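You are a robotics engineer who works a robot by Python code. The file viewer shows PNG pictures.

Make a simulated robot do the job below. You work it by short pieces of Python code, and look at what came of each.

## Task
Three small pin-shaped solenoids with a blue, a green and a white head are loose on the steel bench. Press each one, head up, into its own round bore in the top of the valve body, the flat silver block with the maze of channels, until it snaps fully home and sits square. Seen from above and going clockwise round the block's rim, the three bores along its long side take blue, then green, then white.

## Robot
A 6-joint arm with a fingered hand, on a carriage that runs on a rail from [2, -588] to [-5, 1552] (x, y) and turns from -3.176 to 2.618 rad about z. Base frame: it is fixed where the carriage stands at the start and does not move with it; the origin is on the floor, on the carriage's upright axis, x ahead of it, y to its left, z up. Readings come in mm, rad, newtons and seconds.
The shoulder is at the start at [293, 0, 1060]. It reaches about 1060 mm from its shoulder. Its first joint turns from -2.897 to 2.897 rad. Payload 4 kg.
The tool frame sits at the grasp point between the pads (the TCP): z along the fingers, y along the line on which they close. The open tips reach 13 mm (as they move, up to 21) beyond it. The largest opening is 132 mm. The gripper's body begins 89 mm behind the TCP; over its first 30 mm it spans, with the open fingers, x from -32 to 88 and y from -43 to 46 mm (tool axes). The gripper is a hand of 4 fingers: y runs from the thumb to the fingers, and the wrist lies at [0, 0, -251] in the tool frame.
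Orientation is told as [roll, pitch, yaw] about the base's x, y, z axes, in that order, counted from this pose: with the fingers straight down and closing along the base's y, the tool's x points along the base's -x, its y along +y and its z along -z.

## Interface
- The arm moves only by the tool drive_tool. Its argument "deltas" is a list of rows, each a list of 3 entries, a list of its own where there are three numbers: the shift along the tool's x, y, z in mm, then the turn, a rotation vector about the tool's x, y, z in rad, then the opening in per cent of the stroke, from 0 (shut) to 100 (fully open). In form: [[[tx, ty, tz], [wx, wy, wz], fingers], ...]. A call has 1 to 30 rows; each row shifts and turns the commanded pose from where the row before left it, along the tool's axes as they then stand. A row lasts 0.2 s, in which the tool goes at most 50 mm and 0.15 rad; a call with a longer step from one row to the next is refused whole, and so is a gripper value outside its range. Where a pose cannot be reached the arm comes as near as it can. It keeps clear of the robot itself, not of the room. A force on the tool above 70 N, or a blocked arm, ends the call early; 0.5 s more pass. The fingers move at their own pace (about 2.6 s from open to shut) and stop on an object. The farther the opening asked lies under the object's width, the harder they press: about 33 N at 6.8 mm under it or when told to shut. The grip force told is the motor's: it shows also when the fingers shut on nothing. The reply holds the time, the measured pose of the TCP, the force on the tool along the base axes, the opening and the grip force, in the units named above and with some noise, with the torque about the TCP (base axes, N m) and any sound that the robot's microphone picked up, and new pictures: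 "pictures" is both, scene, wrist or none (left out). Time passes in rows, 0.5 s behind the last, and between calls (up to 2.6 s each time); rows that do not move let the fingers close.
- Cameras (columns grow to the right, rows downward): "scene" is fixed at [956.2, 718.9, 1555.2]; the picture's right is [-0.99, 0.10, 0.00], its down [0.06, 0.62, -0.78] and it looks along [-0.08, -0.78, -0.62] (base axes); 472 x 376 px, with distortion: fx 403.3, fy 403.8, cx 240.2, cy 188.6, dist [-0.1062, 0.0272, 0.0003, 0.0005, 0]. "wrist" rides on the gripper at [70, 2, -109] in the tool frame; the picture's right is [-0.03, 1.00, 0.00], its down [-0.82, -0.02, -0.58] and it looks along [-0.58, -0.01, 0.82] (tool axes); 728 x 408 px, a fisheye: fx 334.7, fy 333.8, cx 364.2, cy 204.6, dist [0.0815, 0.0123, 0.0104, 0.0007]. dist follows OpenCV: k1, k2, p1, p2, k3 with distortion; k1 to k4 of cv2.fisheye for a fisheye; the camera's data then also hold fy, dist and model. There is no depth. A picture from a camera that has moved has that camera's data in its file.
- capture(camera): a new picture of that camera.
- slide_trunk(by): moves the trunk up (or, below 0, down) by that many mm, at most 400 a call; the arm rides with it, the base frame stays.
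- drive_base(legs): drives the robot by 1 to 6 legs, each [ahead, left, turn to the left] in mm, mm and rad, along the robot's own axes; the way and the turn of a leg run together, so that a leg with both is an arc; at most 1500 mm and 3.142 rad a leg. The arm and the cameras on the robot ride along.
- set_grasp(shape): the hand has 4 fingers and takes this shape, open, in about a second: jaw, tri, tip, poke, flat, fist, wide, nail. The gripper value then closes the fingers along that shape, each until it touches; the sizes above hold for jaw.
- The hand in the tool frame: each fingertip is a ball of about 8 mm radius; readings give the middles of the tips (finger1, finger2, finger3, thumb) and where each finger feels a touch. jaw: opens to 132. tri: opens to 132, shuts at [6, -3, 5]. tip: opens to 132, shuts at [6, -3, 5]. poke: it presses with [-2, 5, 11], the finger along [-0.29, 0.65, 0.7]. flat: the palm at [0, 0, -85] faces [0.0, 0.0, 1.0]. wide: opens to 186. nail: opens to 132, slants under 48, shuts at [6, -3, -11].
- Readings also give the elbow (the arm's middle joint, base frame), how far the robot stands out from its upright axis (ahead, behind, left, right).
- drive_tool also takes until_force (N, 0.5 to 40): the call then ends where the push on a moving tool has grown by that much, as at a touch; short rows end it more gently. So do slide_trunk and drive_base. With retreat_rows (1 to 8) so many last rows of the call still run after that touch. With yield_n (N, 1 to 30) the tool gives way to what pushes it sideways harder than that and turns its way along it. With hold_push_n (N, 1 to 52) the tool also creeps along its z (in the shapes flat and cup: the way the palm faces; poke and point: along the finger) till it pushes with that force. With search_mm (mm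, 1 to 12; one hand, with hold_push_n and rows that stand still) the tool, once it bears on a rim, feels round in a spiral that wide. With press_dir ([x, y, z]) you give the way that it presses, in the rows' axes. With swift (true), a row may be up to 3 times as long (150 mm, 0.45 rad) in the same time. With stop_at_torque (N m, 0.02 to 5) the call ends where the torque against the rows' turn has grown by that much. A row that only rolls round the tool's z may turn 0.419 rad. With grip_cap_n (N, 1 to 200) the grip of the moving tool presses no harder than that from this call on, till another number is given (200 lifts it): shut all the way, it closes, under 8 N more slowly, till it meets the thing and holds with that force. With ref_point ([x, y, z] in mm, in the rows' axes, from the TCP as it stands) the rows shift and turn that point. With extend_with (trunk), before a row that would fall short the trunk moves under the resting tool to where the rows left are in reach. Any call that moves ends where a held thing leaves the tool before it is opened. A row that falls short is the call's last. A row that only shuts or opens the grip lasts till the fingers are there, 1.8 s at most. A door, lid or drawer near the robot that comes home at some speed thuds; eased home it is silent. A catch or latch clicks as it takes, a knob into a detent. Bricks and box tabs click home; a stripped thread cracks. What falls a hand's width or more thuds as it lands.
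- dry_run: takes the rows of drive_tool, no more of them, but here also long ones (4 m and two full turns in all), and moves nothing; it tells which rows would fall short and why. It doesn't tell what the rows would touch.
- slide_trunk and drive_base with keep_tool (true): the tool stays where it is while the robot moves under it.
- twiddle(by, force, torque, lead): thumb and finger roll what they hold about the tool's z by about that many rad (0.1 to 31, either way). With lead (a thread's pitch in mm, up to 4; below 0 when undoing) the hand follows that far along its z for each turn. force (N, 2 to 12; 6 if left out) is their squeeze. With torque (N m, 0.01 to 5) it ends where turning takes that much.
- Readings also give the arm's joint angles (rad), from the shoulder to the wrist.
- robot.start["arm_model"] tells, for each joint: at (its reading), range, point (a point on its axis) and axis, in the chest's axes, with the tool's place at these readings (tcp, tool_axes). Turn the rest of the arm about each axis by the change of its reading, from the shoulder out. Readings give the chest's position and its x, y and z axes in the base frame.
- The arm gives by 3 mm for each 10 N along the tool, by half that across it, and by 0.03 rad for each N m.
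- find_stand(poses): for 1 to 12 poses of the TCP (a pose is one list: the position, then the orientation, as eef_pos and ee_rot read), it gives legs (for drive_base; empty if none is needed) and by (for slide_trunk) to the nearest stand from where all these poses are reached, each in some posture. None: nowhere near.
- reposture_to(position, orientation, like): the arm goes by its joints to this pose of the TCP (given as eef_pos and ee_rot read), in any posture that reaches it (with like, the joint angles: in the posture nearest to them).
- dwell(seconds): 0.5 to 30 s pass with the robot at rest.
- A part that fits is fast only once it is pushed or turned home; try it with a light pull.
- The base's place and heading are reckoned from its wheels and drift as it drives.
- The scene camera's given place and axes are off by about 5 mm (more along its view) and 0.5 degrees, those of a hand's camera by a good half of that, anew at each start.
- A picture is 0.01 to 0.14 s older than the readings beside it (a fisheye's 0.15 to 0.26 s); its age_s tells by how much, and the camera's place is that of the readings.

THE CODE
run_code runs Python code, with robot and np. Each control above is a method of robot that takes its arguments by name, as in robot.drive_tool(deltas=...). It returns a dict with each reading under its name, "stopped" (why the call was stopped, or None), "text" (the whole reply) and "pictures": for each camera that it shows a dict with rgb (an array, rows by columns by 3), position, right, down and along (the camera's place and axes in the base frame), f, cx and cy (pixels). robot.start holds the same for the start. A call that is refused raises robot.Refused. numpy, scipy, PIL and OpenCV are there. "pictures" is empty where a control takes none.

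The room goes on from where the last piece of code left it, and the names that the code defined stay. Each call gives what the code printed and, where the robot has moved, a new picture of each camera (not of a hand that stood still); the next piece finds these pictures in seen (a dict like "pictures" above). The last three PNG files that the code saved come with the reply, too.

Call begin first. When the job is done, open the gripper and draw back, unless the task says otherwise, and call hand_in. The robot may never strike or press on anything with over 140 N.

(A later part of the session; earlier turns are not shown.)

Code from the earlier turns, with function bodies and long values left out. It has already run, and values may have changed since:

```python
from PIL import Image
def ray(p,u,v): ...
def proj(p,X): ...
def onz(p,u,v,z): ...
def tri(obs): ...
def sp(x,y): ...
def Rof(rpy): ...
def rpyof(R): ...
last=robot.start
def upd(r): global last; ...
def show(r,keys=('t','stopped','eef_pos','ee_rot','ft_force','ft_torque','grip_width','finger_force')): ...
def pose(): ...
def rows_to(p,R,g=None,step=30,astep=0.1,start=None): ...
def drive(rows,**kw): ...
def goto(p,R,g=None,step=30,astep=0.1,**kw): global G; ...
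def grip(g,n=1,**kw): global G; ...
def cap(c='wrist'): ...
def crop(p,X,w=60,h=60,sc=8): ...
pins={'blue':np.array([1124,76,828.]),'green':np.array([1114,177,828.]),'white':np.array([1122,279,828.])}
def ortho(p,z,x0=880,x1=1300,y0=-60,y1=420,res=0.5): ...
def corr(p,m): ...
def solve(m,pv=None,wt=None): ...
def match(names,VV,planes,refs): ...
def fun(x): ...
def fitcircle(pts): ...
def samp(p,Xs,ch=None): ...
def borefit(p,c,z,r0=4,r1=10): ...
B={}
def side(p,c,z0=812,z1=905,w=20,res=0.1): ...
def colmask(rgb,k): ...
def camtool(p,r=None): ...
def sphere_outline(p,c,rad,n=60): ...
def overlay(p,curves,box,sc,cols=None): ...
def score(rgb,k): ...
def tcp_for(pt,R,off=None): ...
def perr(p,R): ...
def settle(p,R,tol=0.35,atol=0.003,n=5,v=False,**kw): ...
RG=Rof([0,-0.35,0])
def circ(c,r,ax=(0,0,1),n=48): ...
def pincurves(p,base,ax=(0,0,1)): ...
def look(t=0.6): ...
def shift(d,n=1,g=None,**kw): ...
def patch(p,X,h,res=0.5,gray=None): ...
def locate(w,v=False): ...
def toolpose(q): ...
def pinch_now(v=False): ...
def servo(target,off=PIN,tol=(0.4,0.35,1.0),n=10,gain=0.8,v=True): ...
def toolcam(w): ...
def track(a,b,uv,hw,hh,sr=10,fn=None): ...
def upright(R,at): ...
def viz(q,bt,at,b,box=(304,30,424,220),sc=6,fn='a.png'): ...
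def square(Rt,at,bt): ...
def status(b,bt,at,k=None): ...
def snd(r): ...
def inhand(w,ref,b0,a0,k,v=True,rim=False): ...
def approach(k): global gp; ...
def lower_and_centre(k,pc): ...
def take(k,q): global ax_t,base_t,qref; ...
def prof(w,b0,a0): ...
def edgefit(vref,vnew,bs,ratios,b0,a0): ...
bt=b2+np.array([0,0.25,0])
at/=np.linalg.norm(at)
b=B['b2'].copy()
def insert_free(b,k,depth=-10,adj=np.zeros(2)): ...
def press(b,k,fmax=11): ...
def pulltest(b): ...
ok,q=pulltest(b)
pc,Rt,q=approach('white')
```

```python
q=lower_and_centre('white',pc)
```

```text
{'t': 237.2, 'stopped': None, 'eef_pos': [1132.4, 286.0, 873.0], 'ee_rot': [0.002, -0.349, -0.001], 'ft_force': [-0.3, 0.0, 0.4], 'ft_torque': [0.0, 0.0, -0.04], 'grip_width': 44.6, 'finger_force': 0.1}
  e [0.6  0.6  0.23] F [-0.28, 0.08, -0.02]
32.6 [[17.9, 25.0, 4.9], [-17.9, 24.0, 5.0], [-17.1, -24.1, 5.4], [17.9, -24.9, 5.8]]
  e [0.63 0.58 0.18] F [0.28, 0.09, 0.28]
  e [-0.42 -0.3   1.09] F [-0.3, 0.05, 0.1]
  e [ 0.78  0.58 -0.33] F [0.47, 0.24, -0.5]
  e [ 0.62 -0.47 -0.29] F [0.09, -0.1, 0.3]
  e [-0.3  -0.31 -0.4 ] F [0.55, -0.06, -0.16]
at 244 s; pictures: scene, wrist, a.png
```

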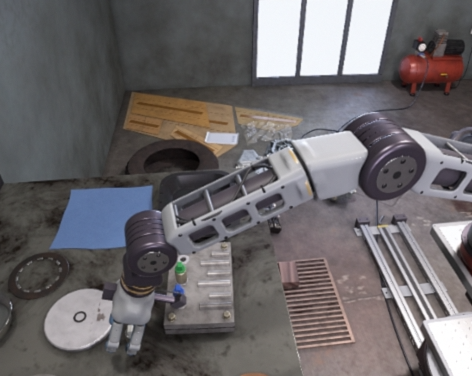

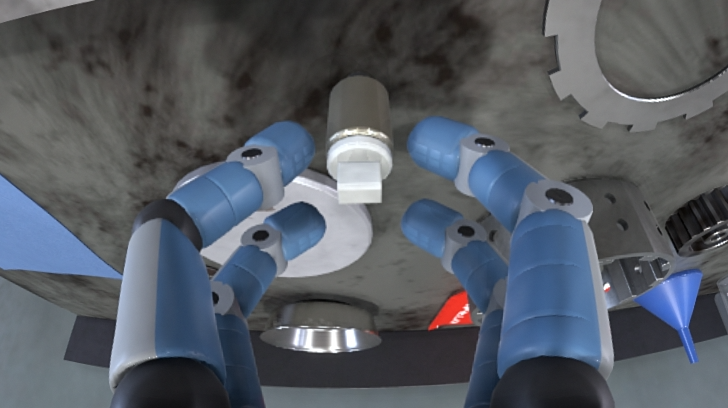

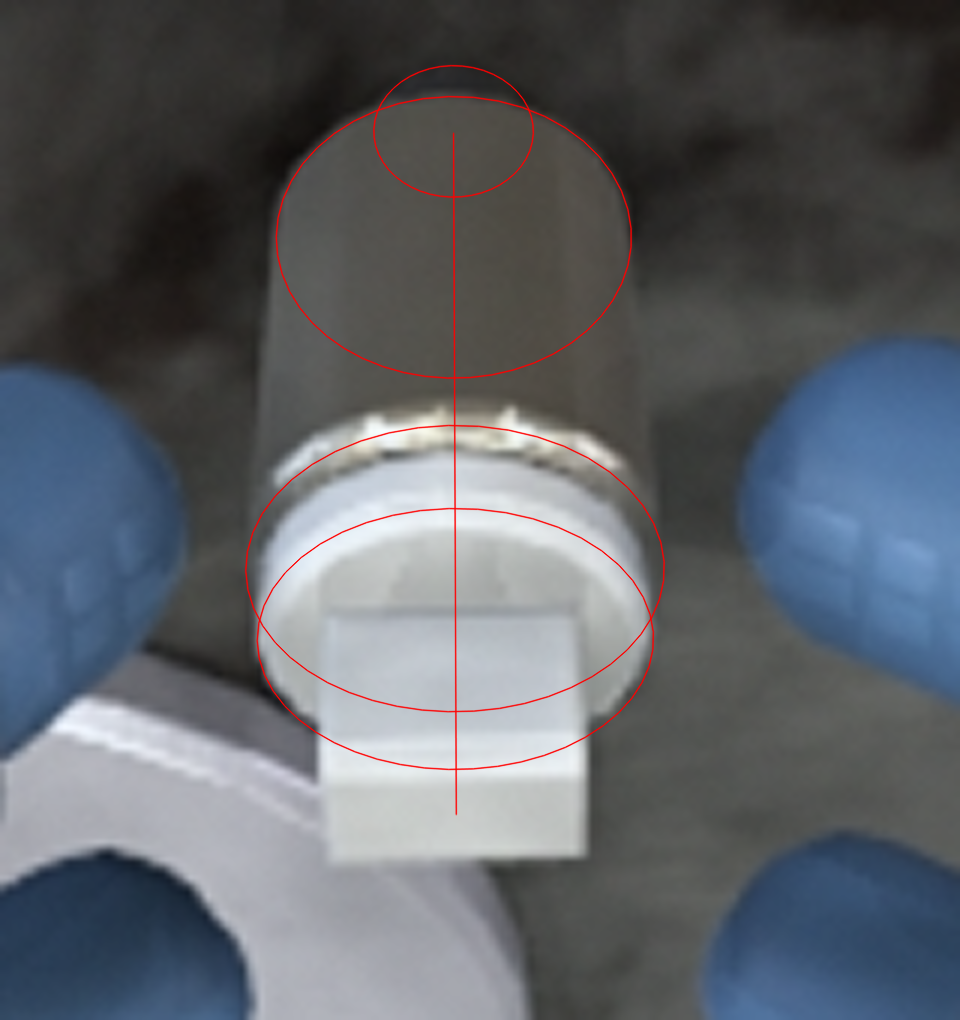

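```python
k='white'
qref=q;ptref,Rtref=toolpose(q)
base_t=Rtref.T@(pins[k]-ptref);ax_t=Rtref.T@np.array([0,0,1.]);print(base_t,ax_t)
r=grip(12,4,grip_cap_n=6);print(r['grip_width'],r['finger_force'],r.get('touch'),snd(r))
inhand(look(),qref,base_t,ax_t,k,rim=True)
r=grip(0,3,grip_cap_n=12);print(r['grip_width'],r['finger_force'],r.get('touch'),snd(r))
for i in range(3):
    w=look(0.8);bt,at=inhand(w,qref,base_t,ax_t,k,rim=True);print(last['grip_width'],last['finger_force'],last['fingertips'])
Image.fromarray(overlay(w,pincurves(toolcam(w),bt,at),(304,60,424,220),6)).save('a.png')
```

```text
[32.54 -0.52 43.24] [-0.34  0.   -0.94]
18.4 6.3 [[17.9, 13.5, 5.3], None, None, [17.6, -11.5, 5.5]] []
   D [1.25 0.25 2.5  0.75 3.   1.  ] [0.99 0.96 0.99] x [-0.11  0.75 -0.29] [0.53 0.29] tip moved [ 0.08  0.38 -0.36]
17.8 5.3 [[17.4, 12.7, 5.8], None, None, [17.0, -12.7, 5.9]] []
   D [1.   0.5  2.   1.25 2.5  1.25] [0.99 0.98 0.98] x [-0.3   0.59 -0.12] [0.53 0.41] tip moved [-0.03  0.22 -0.22]
17.3 4.7 [[17.0, 17.6, 5.8], [-17.7, 9.0, 2.5], [-18.4, -7.9, 2.2], [17.8, -18.2, 5.3]]
   D [1.25 0.5  2.   1.25 2.5  1.  ] [0.99 0.98 0.98] x [-0.37  0.59  0.11] [0.51 0.41] tip moved [-0.1   0.23  0.01]
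17.3 5.3 [[17.0, 17.6, 5.8], [-17.7, 9.0, 2.5], [-18.4, -7.9, 2.2], [17.8, -18.2, 5.3]]
   D [1.25 0.5  2.   1.25 2.5  1.25] [0.99 0.98 0.98] x [-0.3   0.59 -0.12] [0.5  0.41] tip moved [-0.03  0.24 -0.22]
17.3 5.4 [[17.0, 17.6, 5.8], [-17.7, 9.0, 2.5], [-18.4, -7.9, 2.2], [17.8, -18.2, 5.3]]
at 249 s; pictures: scene, wrist, a.png
```

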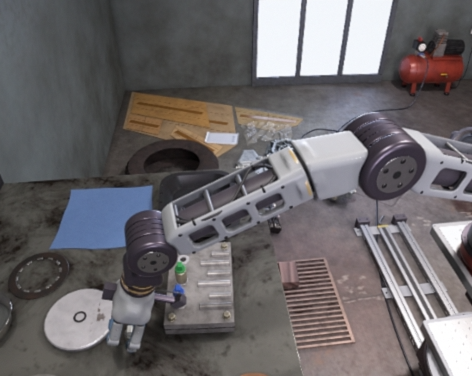

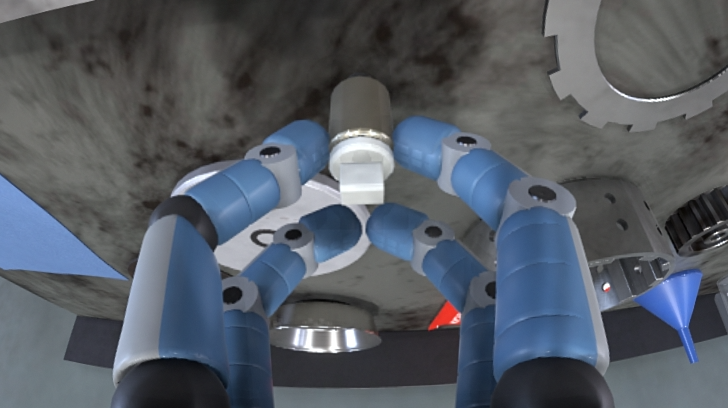

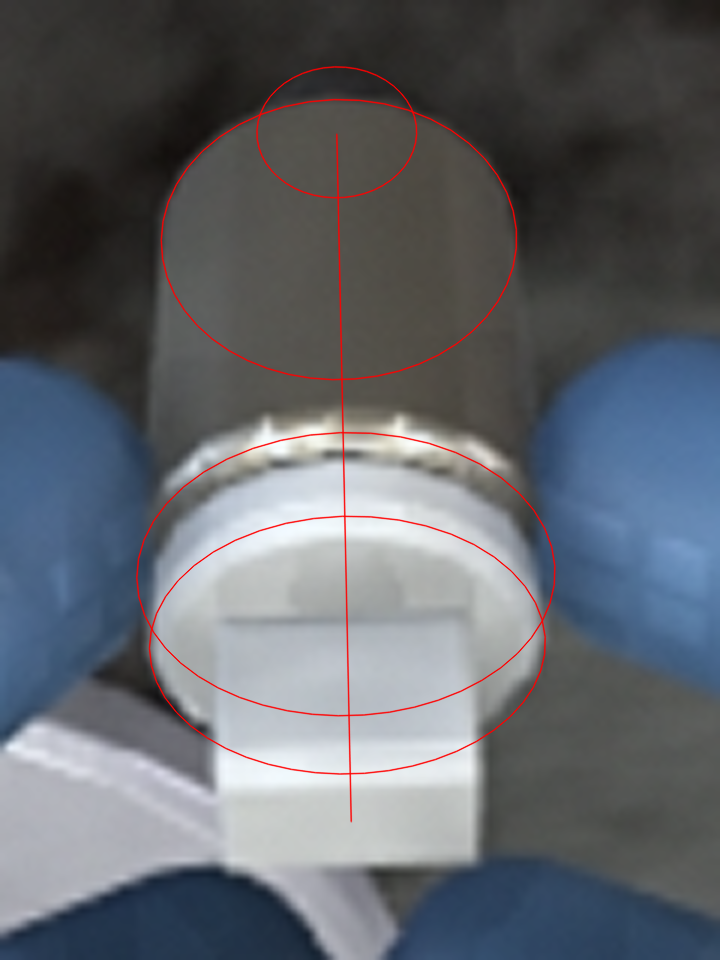

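```python
r=shift([0,0,4],n=4);show(r);print(r.get('touch'),snd(r))
w=look(0.8);bt,at=inhand(w,qref,base_t,ax_t,k,rim=True);print(last['grip_width'],last['finger_force'],last['fingertips'],last['mean force'])
Image.fromarray(overlay(w,pincurves(toolcam(w),bt,at),(304,60,424,220),6)).save('a.png')
```

```text
{'t': 250.7, 'stopped': None, 'eef_pos': [1133.1, 285.5, 876.0], 'ee_rot': [0.002, -0.349, -0.001], 'ft_force': [1.3, 0.0, -1.9], 'ft_torque': [-0.01, -0.02, -0.02], 'grip_width': 17.2, 'finger_force': 5.3}
[[17.9, 13.4, 5.8], None, None, [16.6, -12.6, 5.9]] []
   D [1.   0.5  2.25 0.5  3.   0.  ] [0.99 0.96 0.96] x [-0.29  0.64  0.31] [ 0.82 -0.07] tip moved [-0.34  0.06  0.32]
17.2 5.7 [[17.0, 17.6, 5.8], [-17.7, 9.0, 2.5], [-18.4, -7.9, 2.2], [17.8, -18.2, 5.3]] [-0.08, -0.25, -0.96]
at 251 s; pictures: scene, wrist, a.png
```

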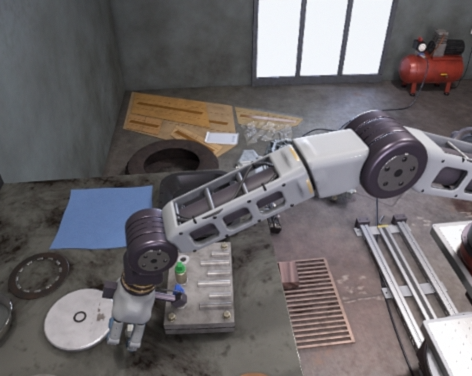

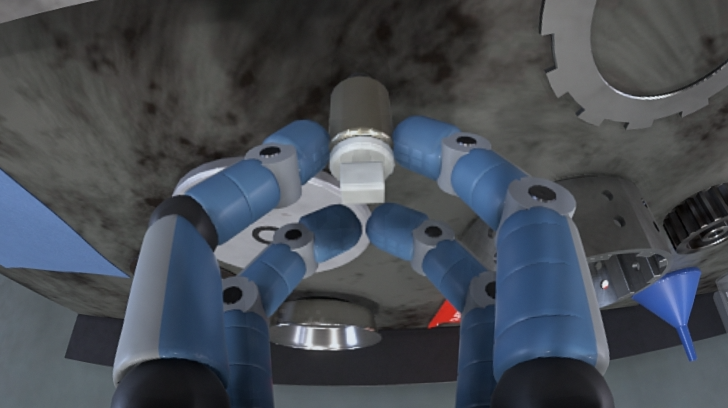

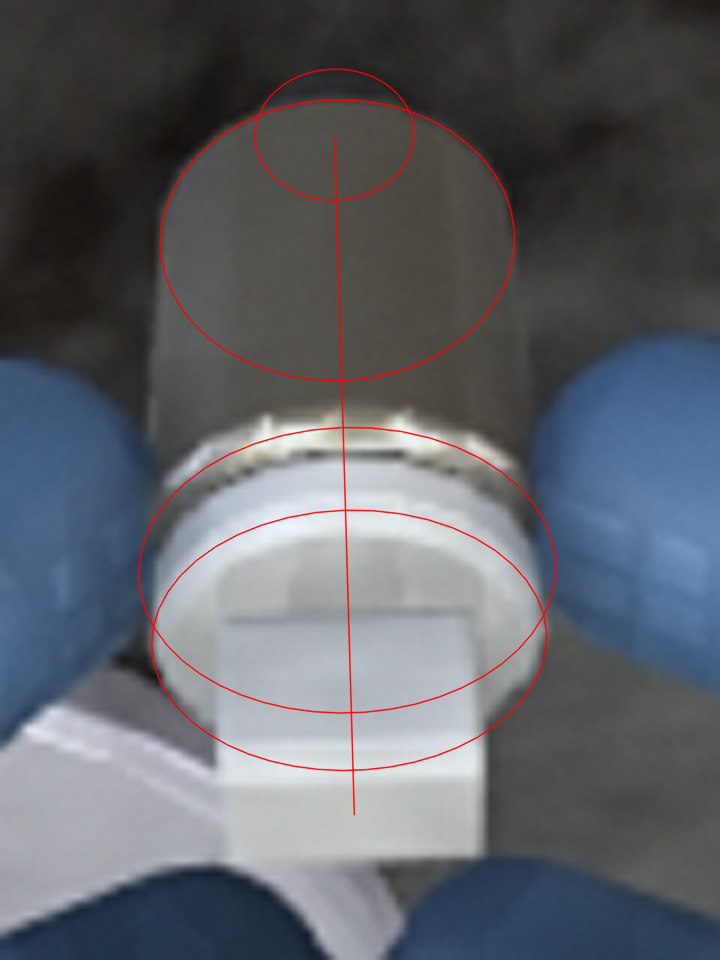

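```python
r=shift([0,0,16],n=5);show(r)
bt,at=inhand(look(),qref,base_t,ax_t,k,rim=True)
assert np.linalg.norm(bt-base_t)<2.5
r=shift([0,0,44],n=8);show(r)
w=look();bt,at=inhand(w,qref,base_t,ax_t,k,rim=True)
assert np.linalg.norm(bt-base_t)<2.5
RI=upright(RG,at);print(rpyof(RI))
b=B['b1'].copy();b[2]=855.6
r=goto(tcp_for([1105,96,885],RI,bt),RI,step=12);show(r)
w=look();inhand(w,qref,base_t,ax_t,k,rim=True)
r=goto(tcp_for([b[0],95,885],RI,bt),RI,step=10,until_force=4);show(r)
w=look();inhand(w,qref,base_t,ax_t,k,rim=True)
q=locate(w,True);pt,Rt=toolpose(q);print('tip-bore',pt+Rt@bt-b,'axis',Rt@at*1000)
viz(q,bt,at,b,box=(304,10,544,230),sc=5)
```

```text
{'t': 252.8, 'stopped': None, 'eef_pos': [1133.9, 287.0, 892.7], 'ee_rot': [0.002, -0.349, -0.001], 'ft_force': [0.1, 0.0, -1.6], 'ft_torque': [0.02, -0.03, 0.0], 'grip_width': 15.7, 'finger_force': 12.0}
   D [1.75 1.25 3.5  1.5  4.   0.75] [0.97 0.99 0.89] x [-0.64  1.06  0.36] [ 0.57 -0.05] tip moved [-0.68  0.66  0.37]
{'t': 255.4, 'stopped': None, 'eef_pos': [1135.1, 284.9, 936.4], 'ee_rot': [0.002, -0.349, -0.001], 'ft_force': [0.1, -0.4, -0.9], 'ft_torque': [0.04, 0.0, -0.01], 'grip_width': 15.7, 'finger_force': 11.9}
   D [0.75 2.   3.5  1.5  4.   0.75] [0.89 0.98 0.89] x [-0.72  1.03  0.16] [ 0.68 -0.67] tip moved [-1.16  0.55  0.31]
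[ 0.02 -0.34 -0.01]
{'t': 259.6, 'stopped': None, 'eef_pos': [1116.2, 94.2, 936.9], 'ee_rot': [0.012, -0.343, -0.004], 'ft_force': [-0.5, 0.4, -0.7], 'ft_torque': [-0.02, -0.04, -0.01], 'grip_width': 15.7, 'finger_force': 12.0}
   D [1.75 1.75 3.75 1.5  4.25 1.25] [0.85 0.96 0.92] x [-0.56  1.14 -0.22] [ 0.58 -0.46] tip moved [-0.86  0.74 -0.11]
{'t': 264.0, 'stopped': None, 'eef_pos': [1034.7, 94.1, 933.8], 'ee_rot': [0.012, -0.334, -0.004], 'ft_force': [-0.5, -0.1, -1.0], 'ft_torque': [-0.01, 0.01, -0.03], 'grip_width': 15.7, 'finger_force': 12.0}
   D [ -7.25 -10.     3.75   1.75   4.25   1.5 ] [0.55 0.96 0.92] x [-0.59  1.16 -0.18] [ 0.52 -0.21] tip moved [-0.73  0.79 -0.14]
loc n 39 med 0.22 shift [-0.17  0.56 -0.58] rot [ 0.39 -0.18  0.26]
tip-bore [-0.72 -1.72 27.37] axis [   1.41    2.52 1000.  ]
at 265 s; pictures: scene, wrist, a.png
```

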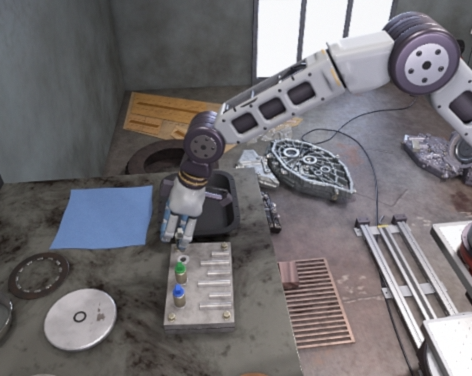

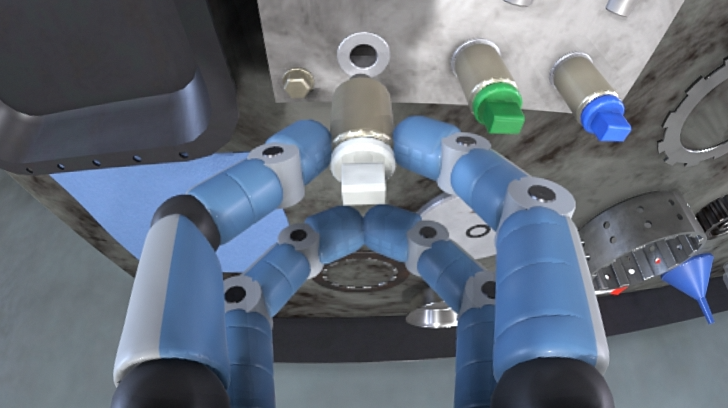

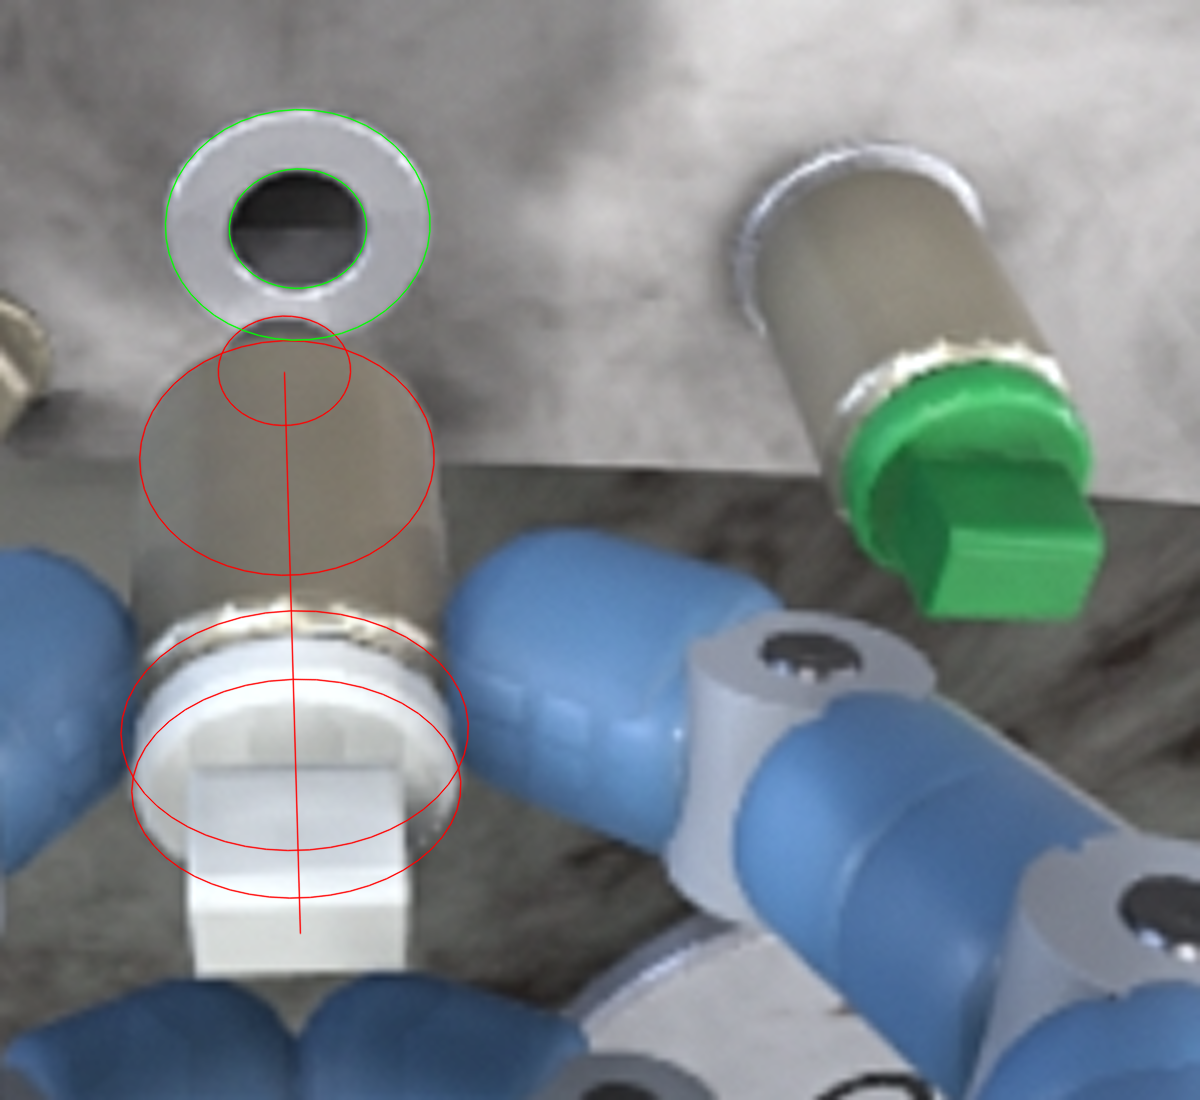

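```python
e=b+[0,0,8]-(pt+Rt@bt)
r=shift([e[0],e[1],0]);r=shift([0,0,e[2]],n=5,until_force=3);show(r)
assert not r['stopped']
e,Rt,q=servo(b+[0,0,3],off=bt,tol=(0.6,0.55,1.2));print(Rt@at*1000)
viz(q,bt,at,b,box=(304,30,544,230),sc=5,fn='b.png')
q=insert_free(b,'white',depth=-9.5)
viz(q,bt,at,b,box=(304,30,544,230),sc=5)
```

```text
{'t': 266.5, 'stopped': None, 'eef_pos': [1037.4, 96.2, 915.8], 'ee_rot': [0.012, -0.334, -0.004], 'ft_force': [0.1, 0.6, -1.3], 'ft_torque': [0.03, 0.02, 0.0], 'grip_width': 15.7, 'finger_force': 12.0}
  e [-1.58 -0.52 -5.96] F [-0.17, 0.28, -1.54]
  e [ 0.59 -0.66 -1.66] F [0.03, -0.41, -1.03]
  e [-0.56  1.03  0.46] F [-0.14, 0.3, -0.97]
  e [ 0.05 -0.06  0.89] F [-0.11, -0.01, -1.25]
[   1.05    2.33 1000.  ]
None [-0.1, -0.2, -0.7] []
tip-bore [ 1.03 -0.04  0.1 ] axis [1.41 3.11] F [-0.05, 0.14, -0.95] T [0.04, -0.01, 0.02] grip 15.7 11.6
   D [3.75 1.75 4.25 1.5 ] [0.25 0.96 0.92] x [-0.59  1.16 -0.18] [ 0.52 -0.21] tip moved [-0.73  0.79 -0.14]
None [-0.1, -0.7, -1.0] []
tip-bore [-0.36  0.06 -2.33] axis [1.42 2.08] F [0.17, -0.1, -1.31] T [-0.01, 0.02, 0.01] grip 15.7 12.2
   D [3.75 1.75 4.25 1.5 ] [0.35 0.96 0.92] x [-0.59  1.16 -0.18] [ 0.52 -0.21] tip moved [-0.73  0.79 -0.14]
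None [0.8, -0.3, 0.0] []
tip-bore [-0.18  0.07 -5.1 ] axis [1.25 2.77] F [0.12, -0.32, -1.0] T [-0.02, -0.01, -0.05] grip 15.7 12.6
   D [3.75 1.75 4.25 1.75] [0.54 0.96 0.92] x [-0.45  1.16 -0.22] [0.51 0.37] tip moved [-0.21  0.81 -0.32]
None [0.3, -0.7, -0.7] []
tip-bore [ 0.03 -0.03 -7.42] axis [1.86 2.03] F [0.03, -0.15, -1.12] T [-0.01, -0.02, 0.01] grip 15.7 11.8
   D [3.75 1.75 4.25 1.75] [0.71 0.96 0.92] x [-0.45  1.16 -0.22] [0.51 0.37] tip moved [-0.21  0.81 -0.32]
None [-0.2, 1.1, -1.2] []
tip-bore [ 0.15 -0.26 -9.61] axis [1.46 2.04] F [0.02, 0.14, -0.58] T [-0.01, -0.02, -0.02] grip 15.7 12.1
   D [3.75 1.75 4.25 1.75] [0.7  0.96 0.92] x [-0.45  1.16 -0.22] [0.51 0.37] tip moved [-0.21  0.81 -0.32]
at 279 s; pictures: scene, wrist, b.png, a.png
```

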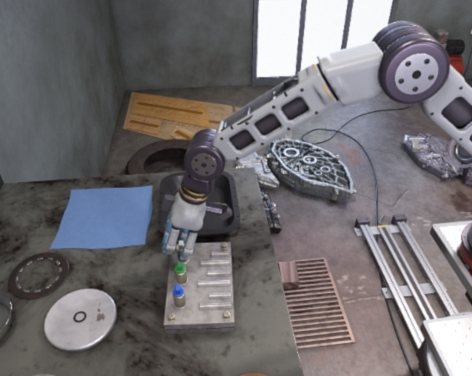

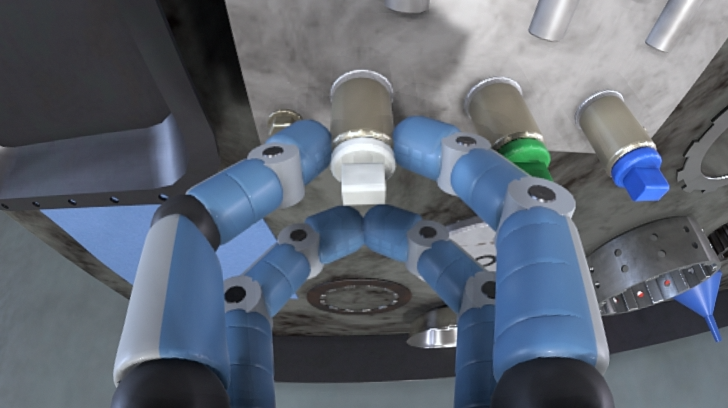

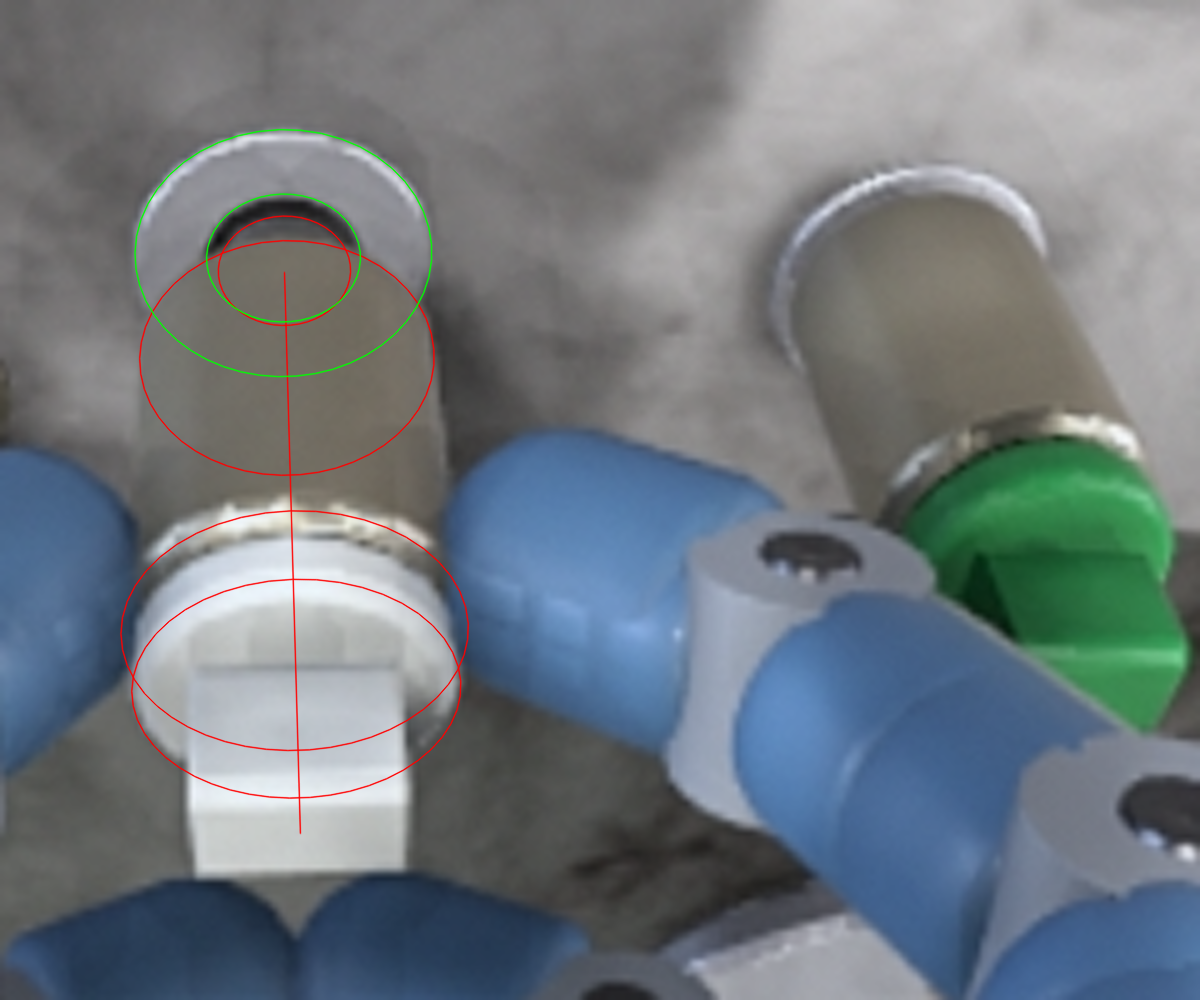

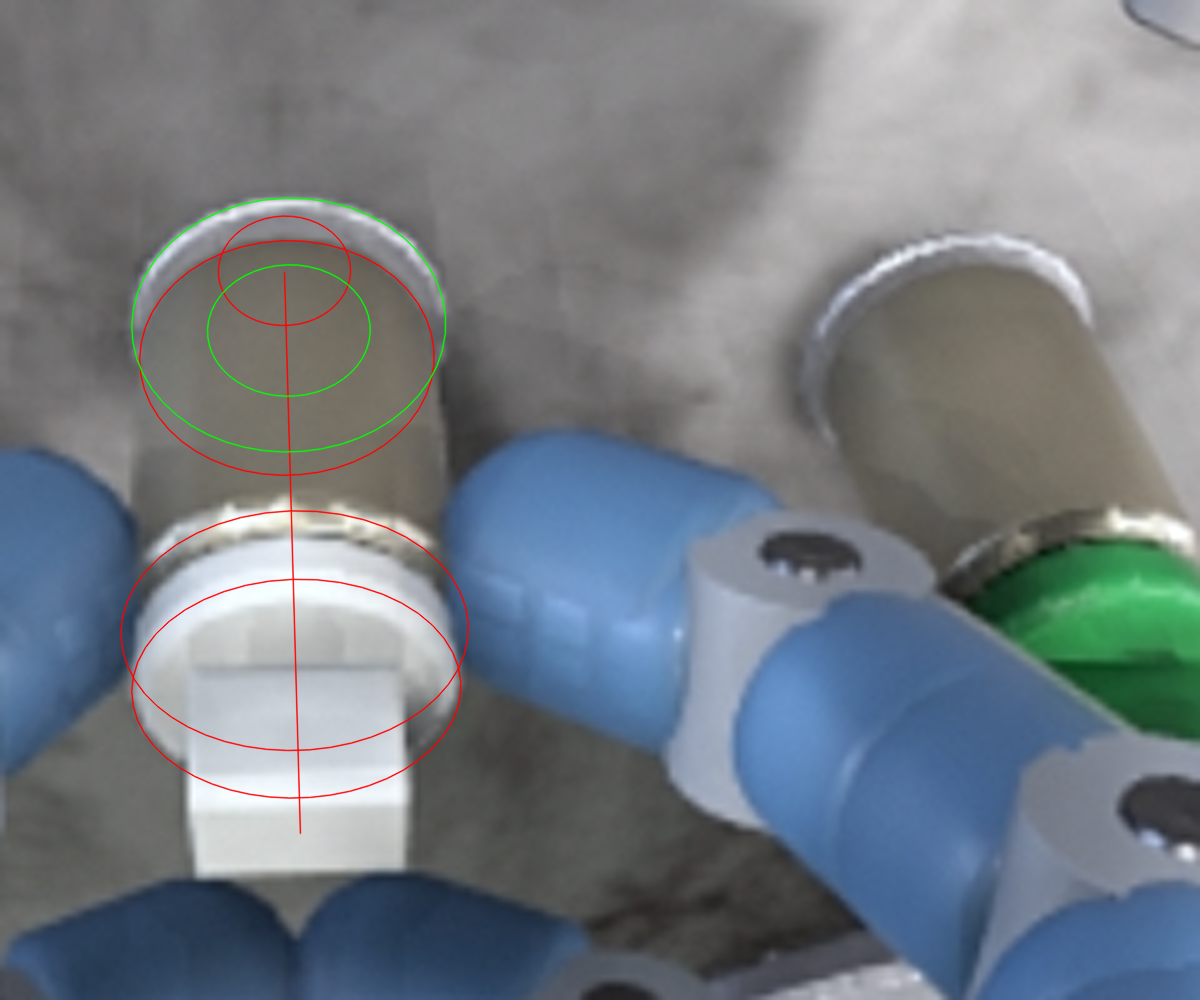

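```python
q=press(b,'white',fmax=10)
viz(q,bt,at,b,box=(304,30,544,230),sc=5)
```

```text
None [0.3, 0.6, -1.0] []
tip-bore [-0.81 -0.15 -9.93] axis [1.76 2.45] F [0.14, -0.25, -1.33] T [0.01, -0.01, -0.03] grip 15.7 12.4
   D [3.75 1.75 4.25 1.5 ] [0.55 0.96 0.92] x [-0.59  1.16 -0.18] [ 0.52 -0.21] tip moved [-0.73  0.79 -0.14]
None [0.5, -0.5, -1.2] []
tip-bore [  0.02   1.3  -11.38] axis [1.67 2.55] F [-0.19, 0.05, -0.8] T [0.01, -0.01, -0.01] grip 15.7 11.8
   D [3.75 1.75 4.25 1.75] [0.49 0.96 0.92] x [-0.45  1.16 -0.22] [0.51 0.37] tip moved [-0.21  0.81 -0.32]
None [-0.5, 0.5, -0.3] []
tip-bore [  0.33   0.11 -12.48] axis [1.18 1.64] F [0.26, -0.2, -1.56] T [-0.02, -0.03, 0.01] grip 15.7 11.6
   D [3.75 1.75 4.25 1.75] [0.42 0.96 0.92] x [-0.45  1.16 -0.22] [0.51 0.37] tip moved [-0.21  0.81 -0.32]
None [-0.7, 0.7, 1.1] []
tip-bore [  0.17   0.06 -12.96] axis [1.68 2.12] F [-0.08, 0.3, 0.85] T [0.02, 0.02, -0.01] grip 15.8 12.0
   D [4.   1.75 4.5  1.5 ] [0.45 0.96 0.92] x [-0.59  1.24 -0.18] [ 0.51 -0.21] tip moved [-0.73  0.88 -0.14]
None [-0.3, -0.4, 3.0] []
tip-bore [ -0.22   0.29 -12.93] axis [2.97 1.31] F [0.09, -0.53, 2.78] T [-0.01, 0.03, 0.01] grip 15.7 11.9
   D [3.75 2.25 4.25 2.  ] [0.45 0.95 0.92] x [-0.71  1.15 -0.25] [ 0.52 -0.11] tip moved [-0.79  0.79 -0.22]
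None [0.1, -0.9, 4.0] []
tip-bore [ -0.04   0.51 -13.2 ] axis [3.22 2.44] F [0.08, -1.88, 4.04] T [-0.01, 0.08, 0.03] grip 15.8 12.2
   D [3.25 2.75 3.5  2.75] [0.46 0.97 0.92] x [-0.69  1.02 -0.34] [0.22 0.57] tip moved [-0.31  0.87 -0.48]
None [-1.0, -1.6, 7.1] ['heard: snap']
tip-bore [ -0.23   0.57 -12.71] axis [2.72 2.99] F [-0.75, -2.07, 7.62] T [-0.04, 0.09, 0.07] grip 16.3 11.8
   D [2.5  3.5  3.   3.75] [0.54 0.95 0.92] x [-0.71  0.74 -0.48] [0.51 1.34] tip moved [ 0.17  0.38 -0.82]
None [0.0, -1.6, 9.9] []
tip-bore [ -0.22   0.4  -12.66] axis [ 2.86 -5.04] F [-0.9, -1.69, 9.38] T [-0.05, 0.15, 0.03] grip 17.3 12.6
   D [4.   4.75 4.75 5.  ] [0.58 0.96 0.92] x [-1.    1.19 -0.62] [0.79 1.74] tip moved [ 0.14  0.64 -1.05]
None [2.0, -3.6, 11.3] []
tip-bore [ -0.27   0.34 -13.07] axis [ 1.5  -4.46] F [1.09, -2.67, 11.54] T [-0.05, 0.16, 0.07] grip 17.2 12.0
   D [4.25 6.   5.   6.25] [0.6  0.97 0.92] x [-1.27  1.26 -0.74] [0.78 2.18] tip moved [ 0.15  0.72 -1.29]
at 290 s; pictures: scene, wrist, a.png
```

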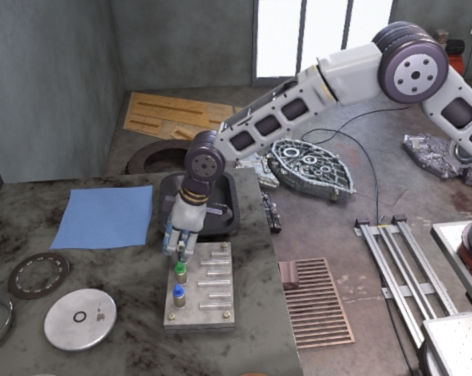

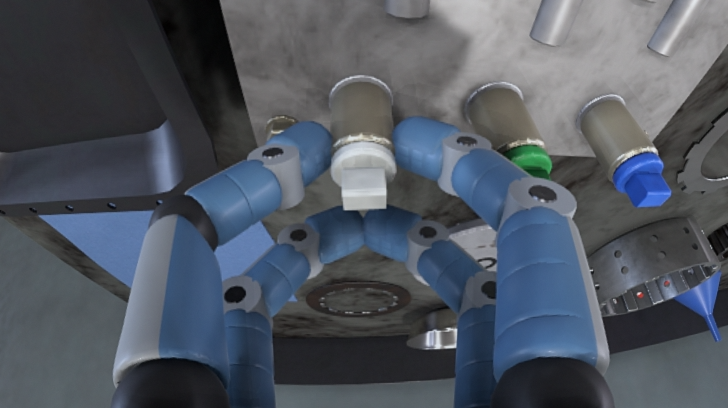

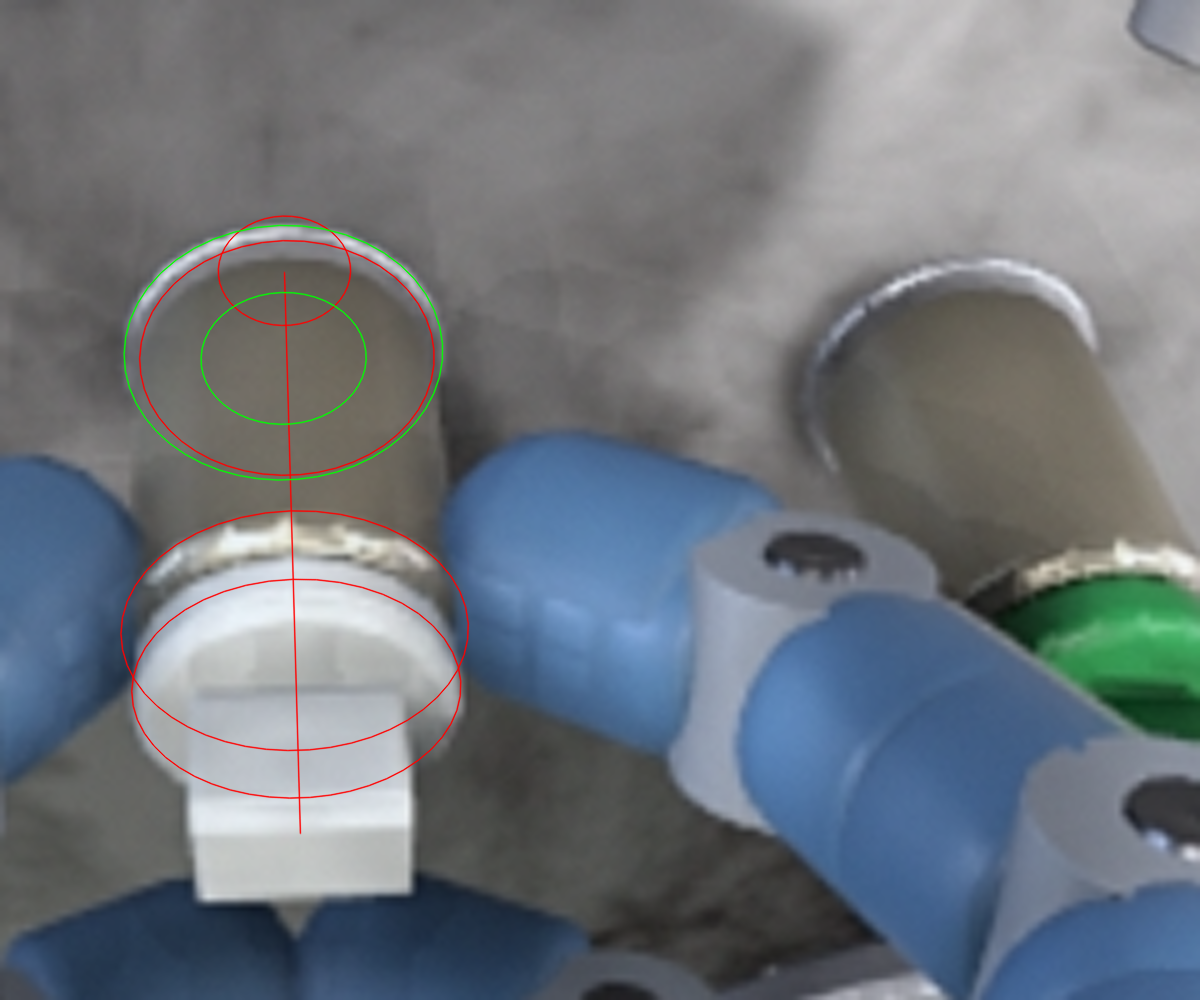

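```python
ok,q=pulltest(b);print(ok)
if ok:
    r=grip(24,4);print(r['grip_width'],r['mean force'],r.get('touch'),snd(r))
    r=shift([0,0,60],n=8,until_force=4);show(r)
```

```text
tip-bore [ -0.25   0.21 -12.77] axis [ 2.74 -5.59] F [-0.52, -0.52, 8.3] T [-0.02, 0.13, 0.05] grip 17.2 11.9
tip-bore [ -0.29   0.28 -12.57] axis [ 2.92 -5.37] F [-0.4, -1.91, 6.58] T [-0.01, 0.07, 0.02] grip 17.2 12.3
tip-bore [ -0.34   0.25 -12.42] axis [ 2.78 -5.91] F [-0.29, -1.14, 4.8] T [-0.05, 0.06, 0.01] grip 17.2 11.4
tip-bore [ -0.39   0.3  -12.4 ] axis [ 2.83 -6.1 ] F [-0.78, -0.7, 4.71] T [-0.01, 0.08, -0.03] grip 17.3 12.5
tip-bore [ -0.45   0.44 -12.22] axis [ 2.52 -5.56] F [0.31, -0.42, 2.87] T [-0.01, 0.01, 0.0] grip 17.3 12.0
tip-bore [ -0.34   0.38 -12.06] axis [ 2.07 -5.19] F [0.01, -0.17, 1.25] T [-0.03, 0.0, -0.04] grip 17.3 12.3
tip-bore [ -0.36   0.16 -12.01] axis [ 1.96 -6.3 ] F [0.43, 2.55, 0.07] T [0.01, 0.0, -0.03] grip 17.2 11.9
tip-bore [ -0.12   0.28 -11.81] axis [ 3.47 -5.46] F [-1.86, 1.46, -1.37] T [0.0, 0.03, 0.01] grip 17.2 12.5
tip-bore [ -0.66   0.96 -11.14] axis [ 0.21 -4.  ] F [1.58, -1.76, -4.41] T [-0.02, -0.08, 0.01] grip 17.3 11.6
tip-bore [ -0.37   0.65 -11.34] axis [-0.56 -4.22] F [2.39, 1.4, -1.62] T [-0.03, -0.05, 0.03] grip 16.5 12.0
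tip-bore [ -0.62   0.66 -11.49] axis [ 2.02 -4.44] F [-0.15, 0.73, -0.58] T [0.0, -0.01, -0.01] grip 16.4 11.6
tip-bore [ -0.75   0.71 -11.62] axis [ 2.34 -3.87] F [0.02, 0.12, 1.73] T [0.01, 0.04, -0.03] grip 16.4 12.1
True
31.6 [0.06, 0.08, 0.89] None []
{'t': 311.5, 'stopped': None, 'eef_pos': [1034.7, 96.8, 955.3], 'ee_rot': [0.021, -0.336, -0.008], 'ft_force': [0.4, 0.4, -0.4], 'ft_torque': [-0.02, -0.02, 0.02], 'grip_width': 31.6, 'finger_force': 0.0}
at 312 s; pictures: scene, wrist
```

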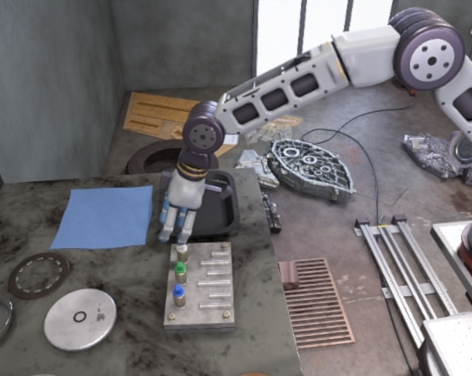

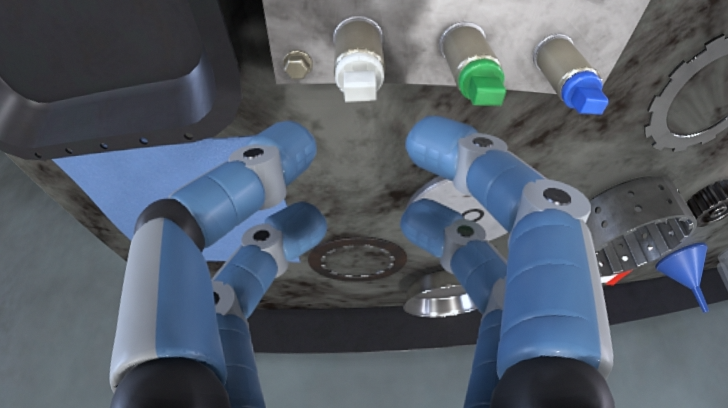

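```python
r=shift([0,0,25],n=3);r=grip(100,3,grip_cap_n=200)
ims=[];QS=[]
for p,o in [([975,156,960],[0,-0.5,0]),([990,115,975],[0,-0.3,0.7]),([990,195,975],[0,-0.3,-0.7])]:
    r=goto(p,Rof(o),step=15,until_force=8);show(r)
    q=locate(look(),True);QS.append(q)
    cs=[]
    for bn in B: cs+=pincurves(q,np.r_[B[bn][:2],843.5])[1:]
    u,v=proj(q,[1022.7,156,880])[0].astype(int)
    v0=max(0,v-75)
    ims.append(overlay(q,cs,(u-170,v0,u+170,v0+150),4))
Image.fromarray(np.vstack(ims)).save('a.png')
Image.fromarray(np.hstack([side(QS[0],B[bn],840,920,22,0.1) for bn in ['b3','b2','b1']])).save('b.png')
```

```text
{'t': 318.9, 'stopped': None, 'eef_pos': [972.8, 154.6, 958.5], 'ee_rot': [0.0, -0.497, -0.001], 'ft_force': [-0.1, -0.8, 0.1], 'ft_torque': [0.02, 0.01, 0.0], 'grip_width': 131.9, 'finger_force': 0.0}
loc n 53 med 0.11 shift [ 1.23 -0.35  0.21] rot [-1.03  0.91  0.56]
{'t': 321.7, 'stopped': None, 'eef_pos': [991.2, 115.3, 974.8], 'ee_rot': [-0.008, -0.302, 0.701], 'ft_force': [-0.2, 0.2, -0.4], 'ft_torque': [-0.01, 0.03, 0.0], 'grip_width': 131.9, 'finger_force': 0.1}
loc n 64 med 0.12 shift [-1.26  1.09  0.22] rot [2.46 1.17 0.34]
{'t': 326.0, 'stopped': None, 'eef_pos': [991.8, 195.3, 976.5], 'ee_rot': [0.001, -0.294, -0.695], 'ft_force': [0.3, 0.2, 0.0], 'ft_torque': [-0.02, -0.01, -0.03], 'grip_width': 131.9, 'finger_force': 0.0}
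loc n 72 med 0.15 shift [-1.03  0.   -0.25] rot [-1.98 -0.83 -0.94]
at 327 s; pictures: scene, wrist, a.png, b.png
```

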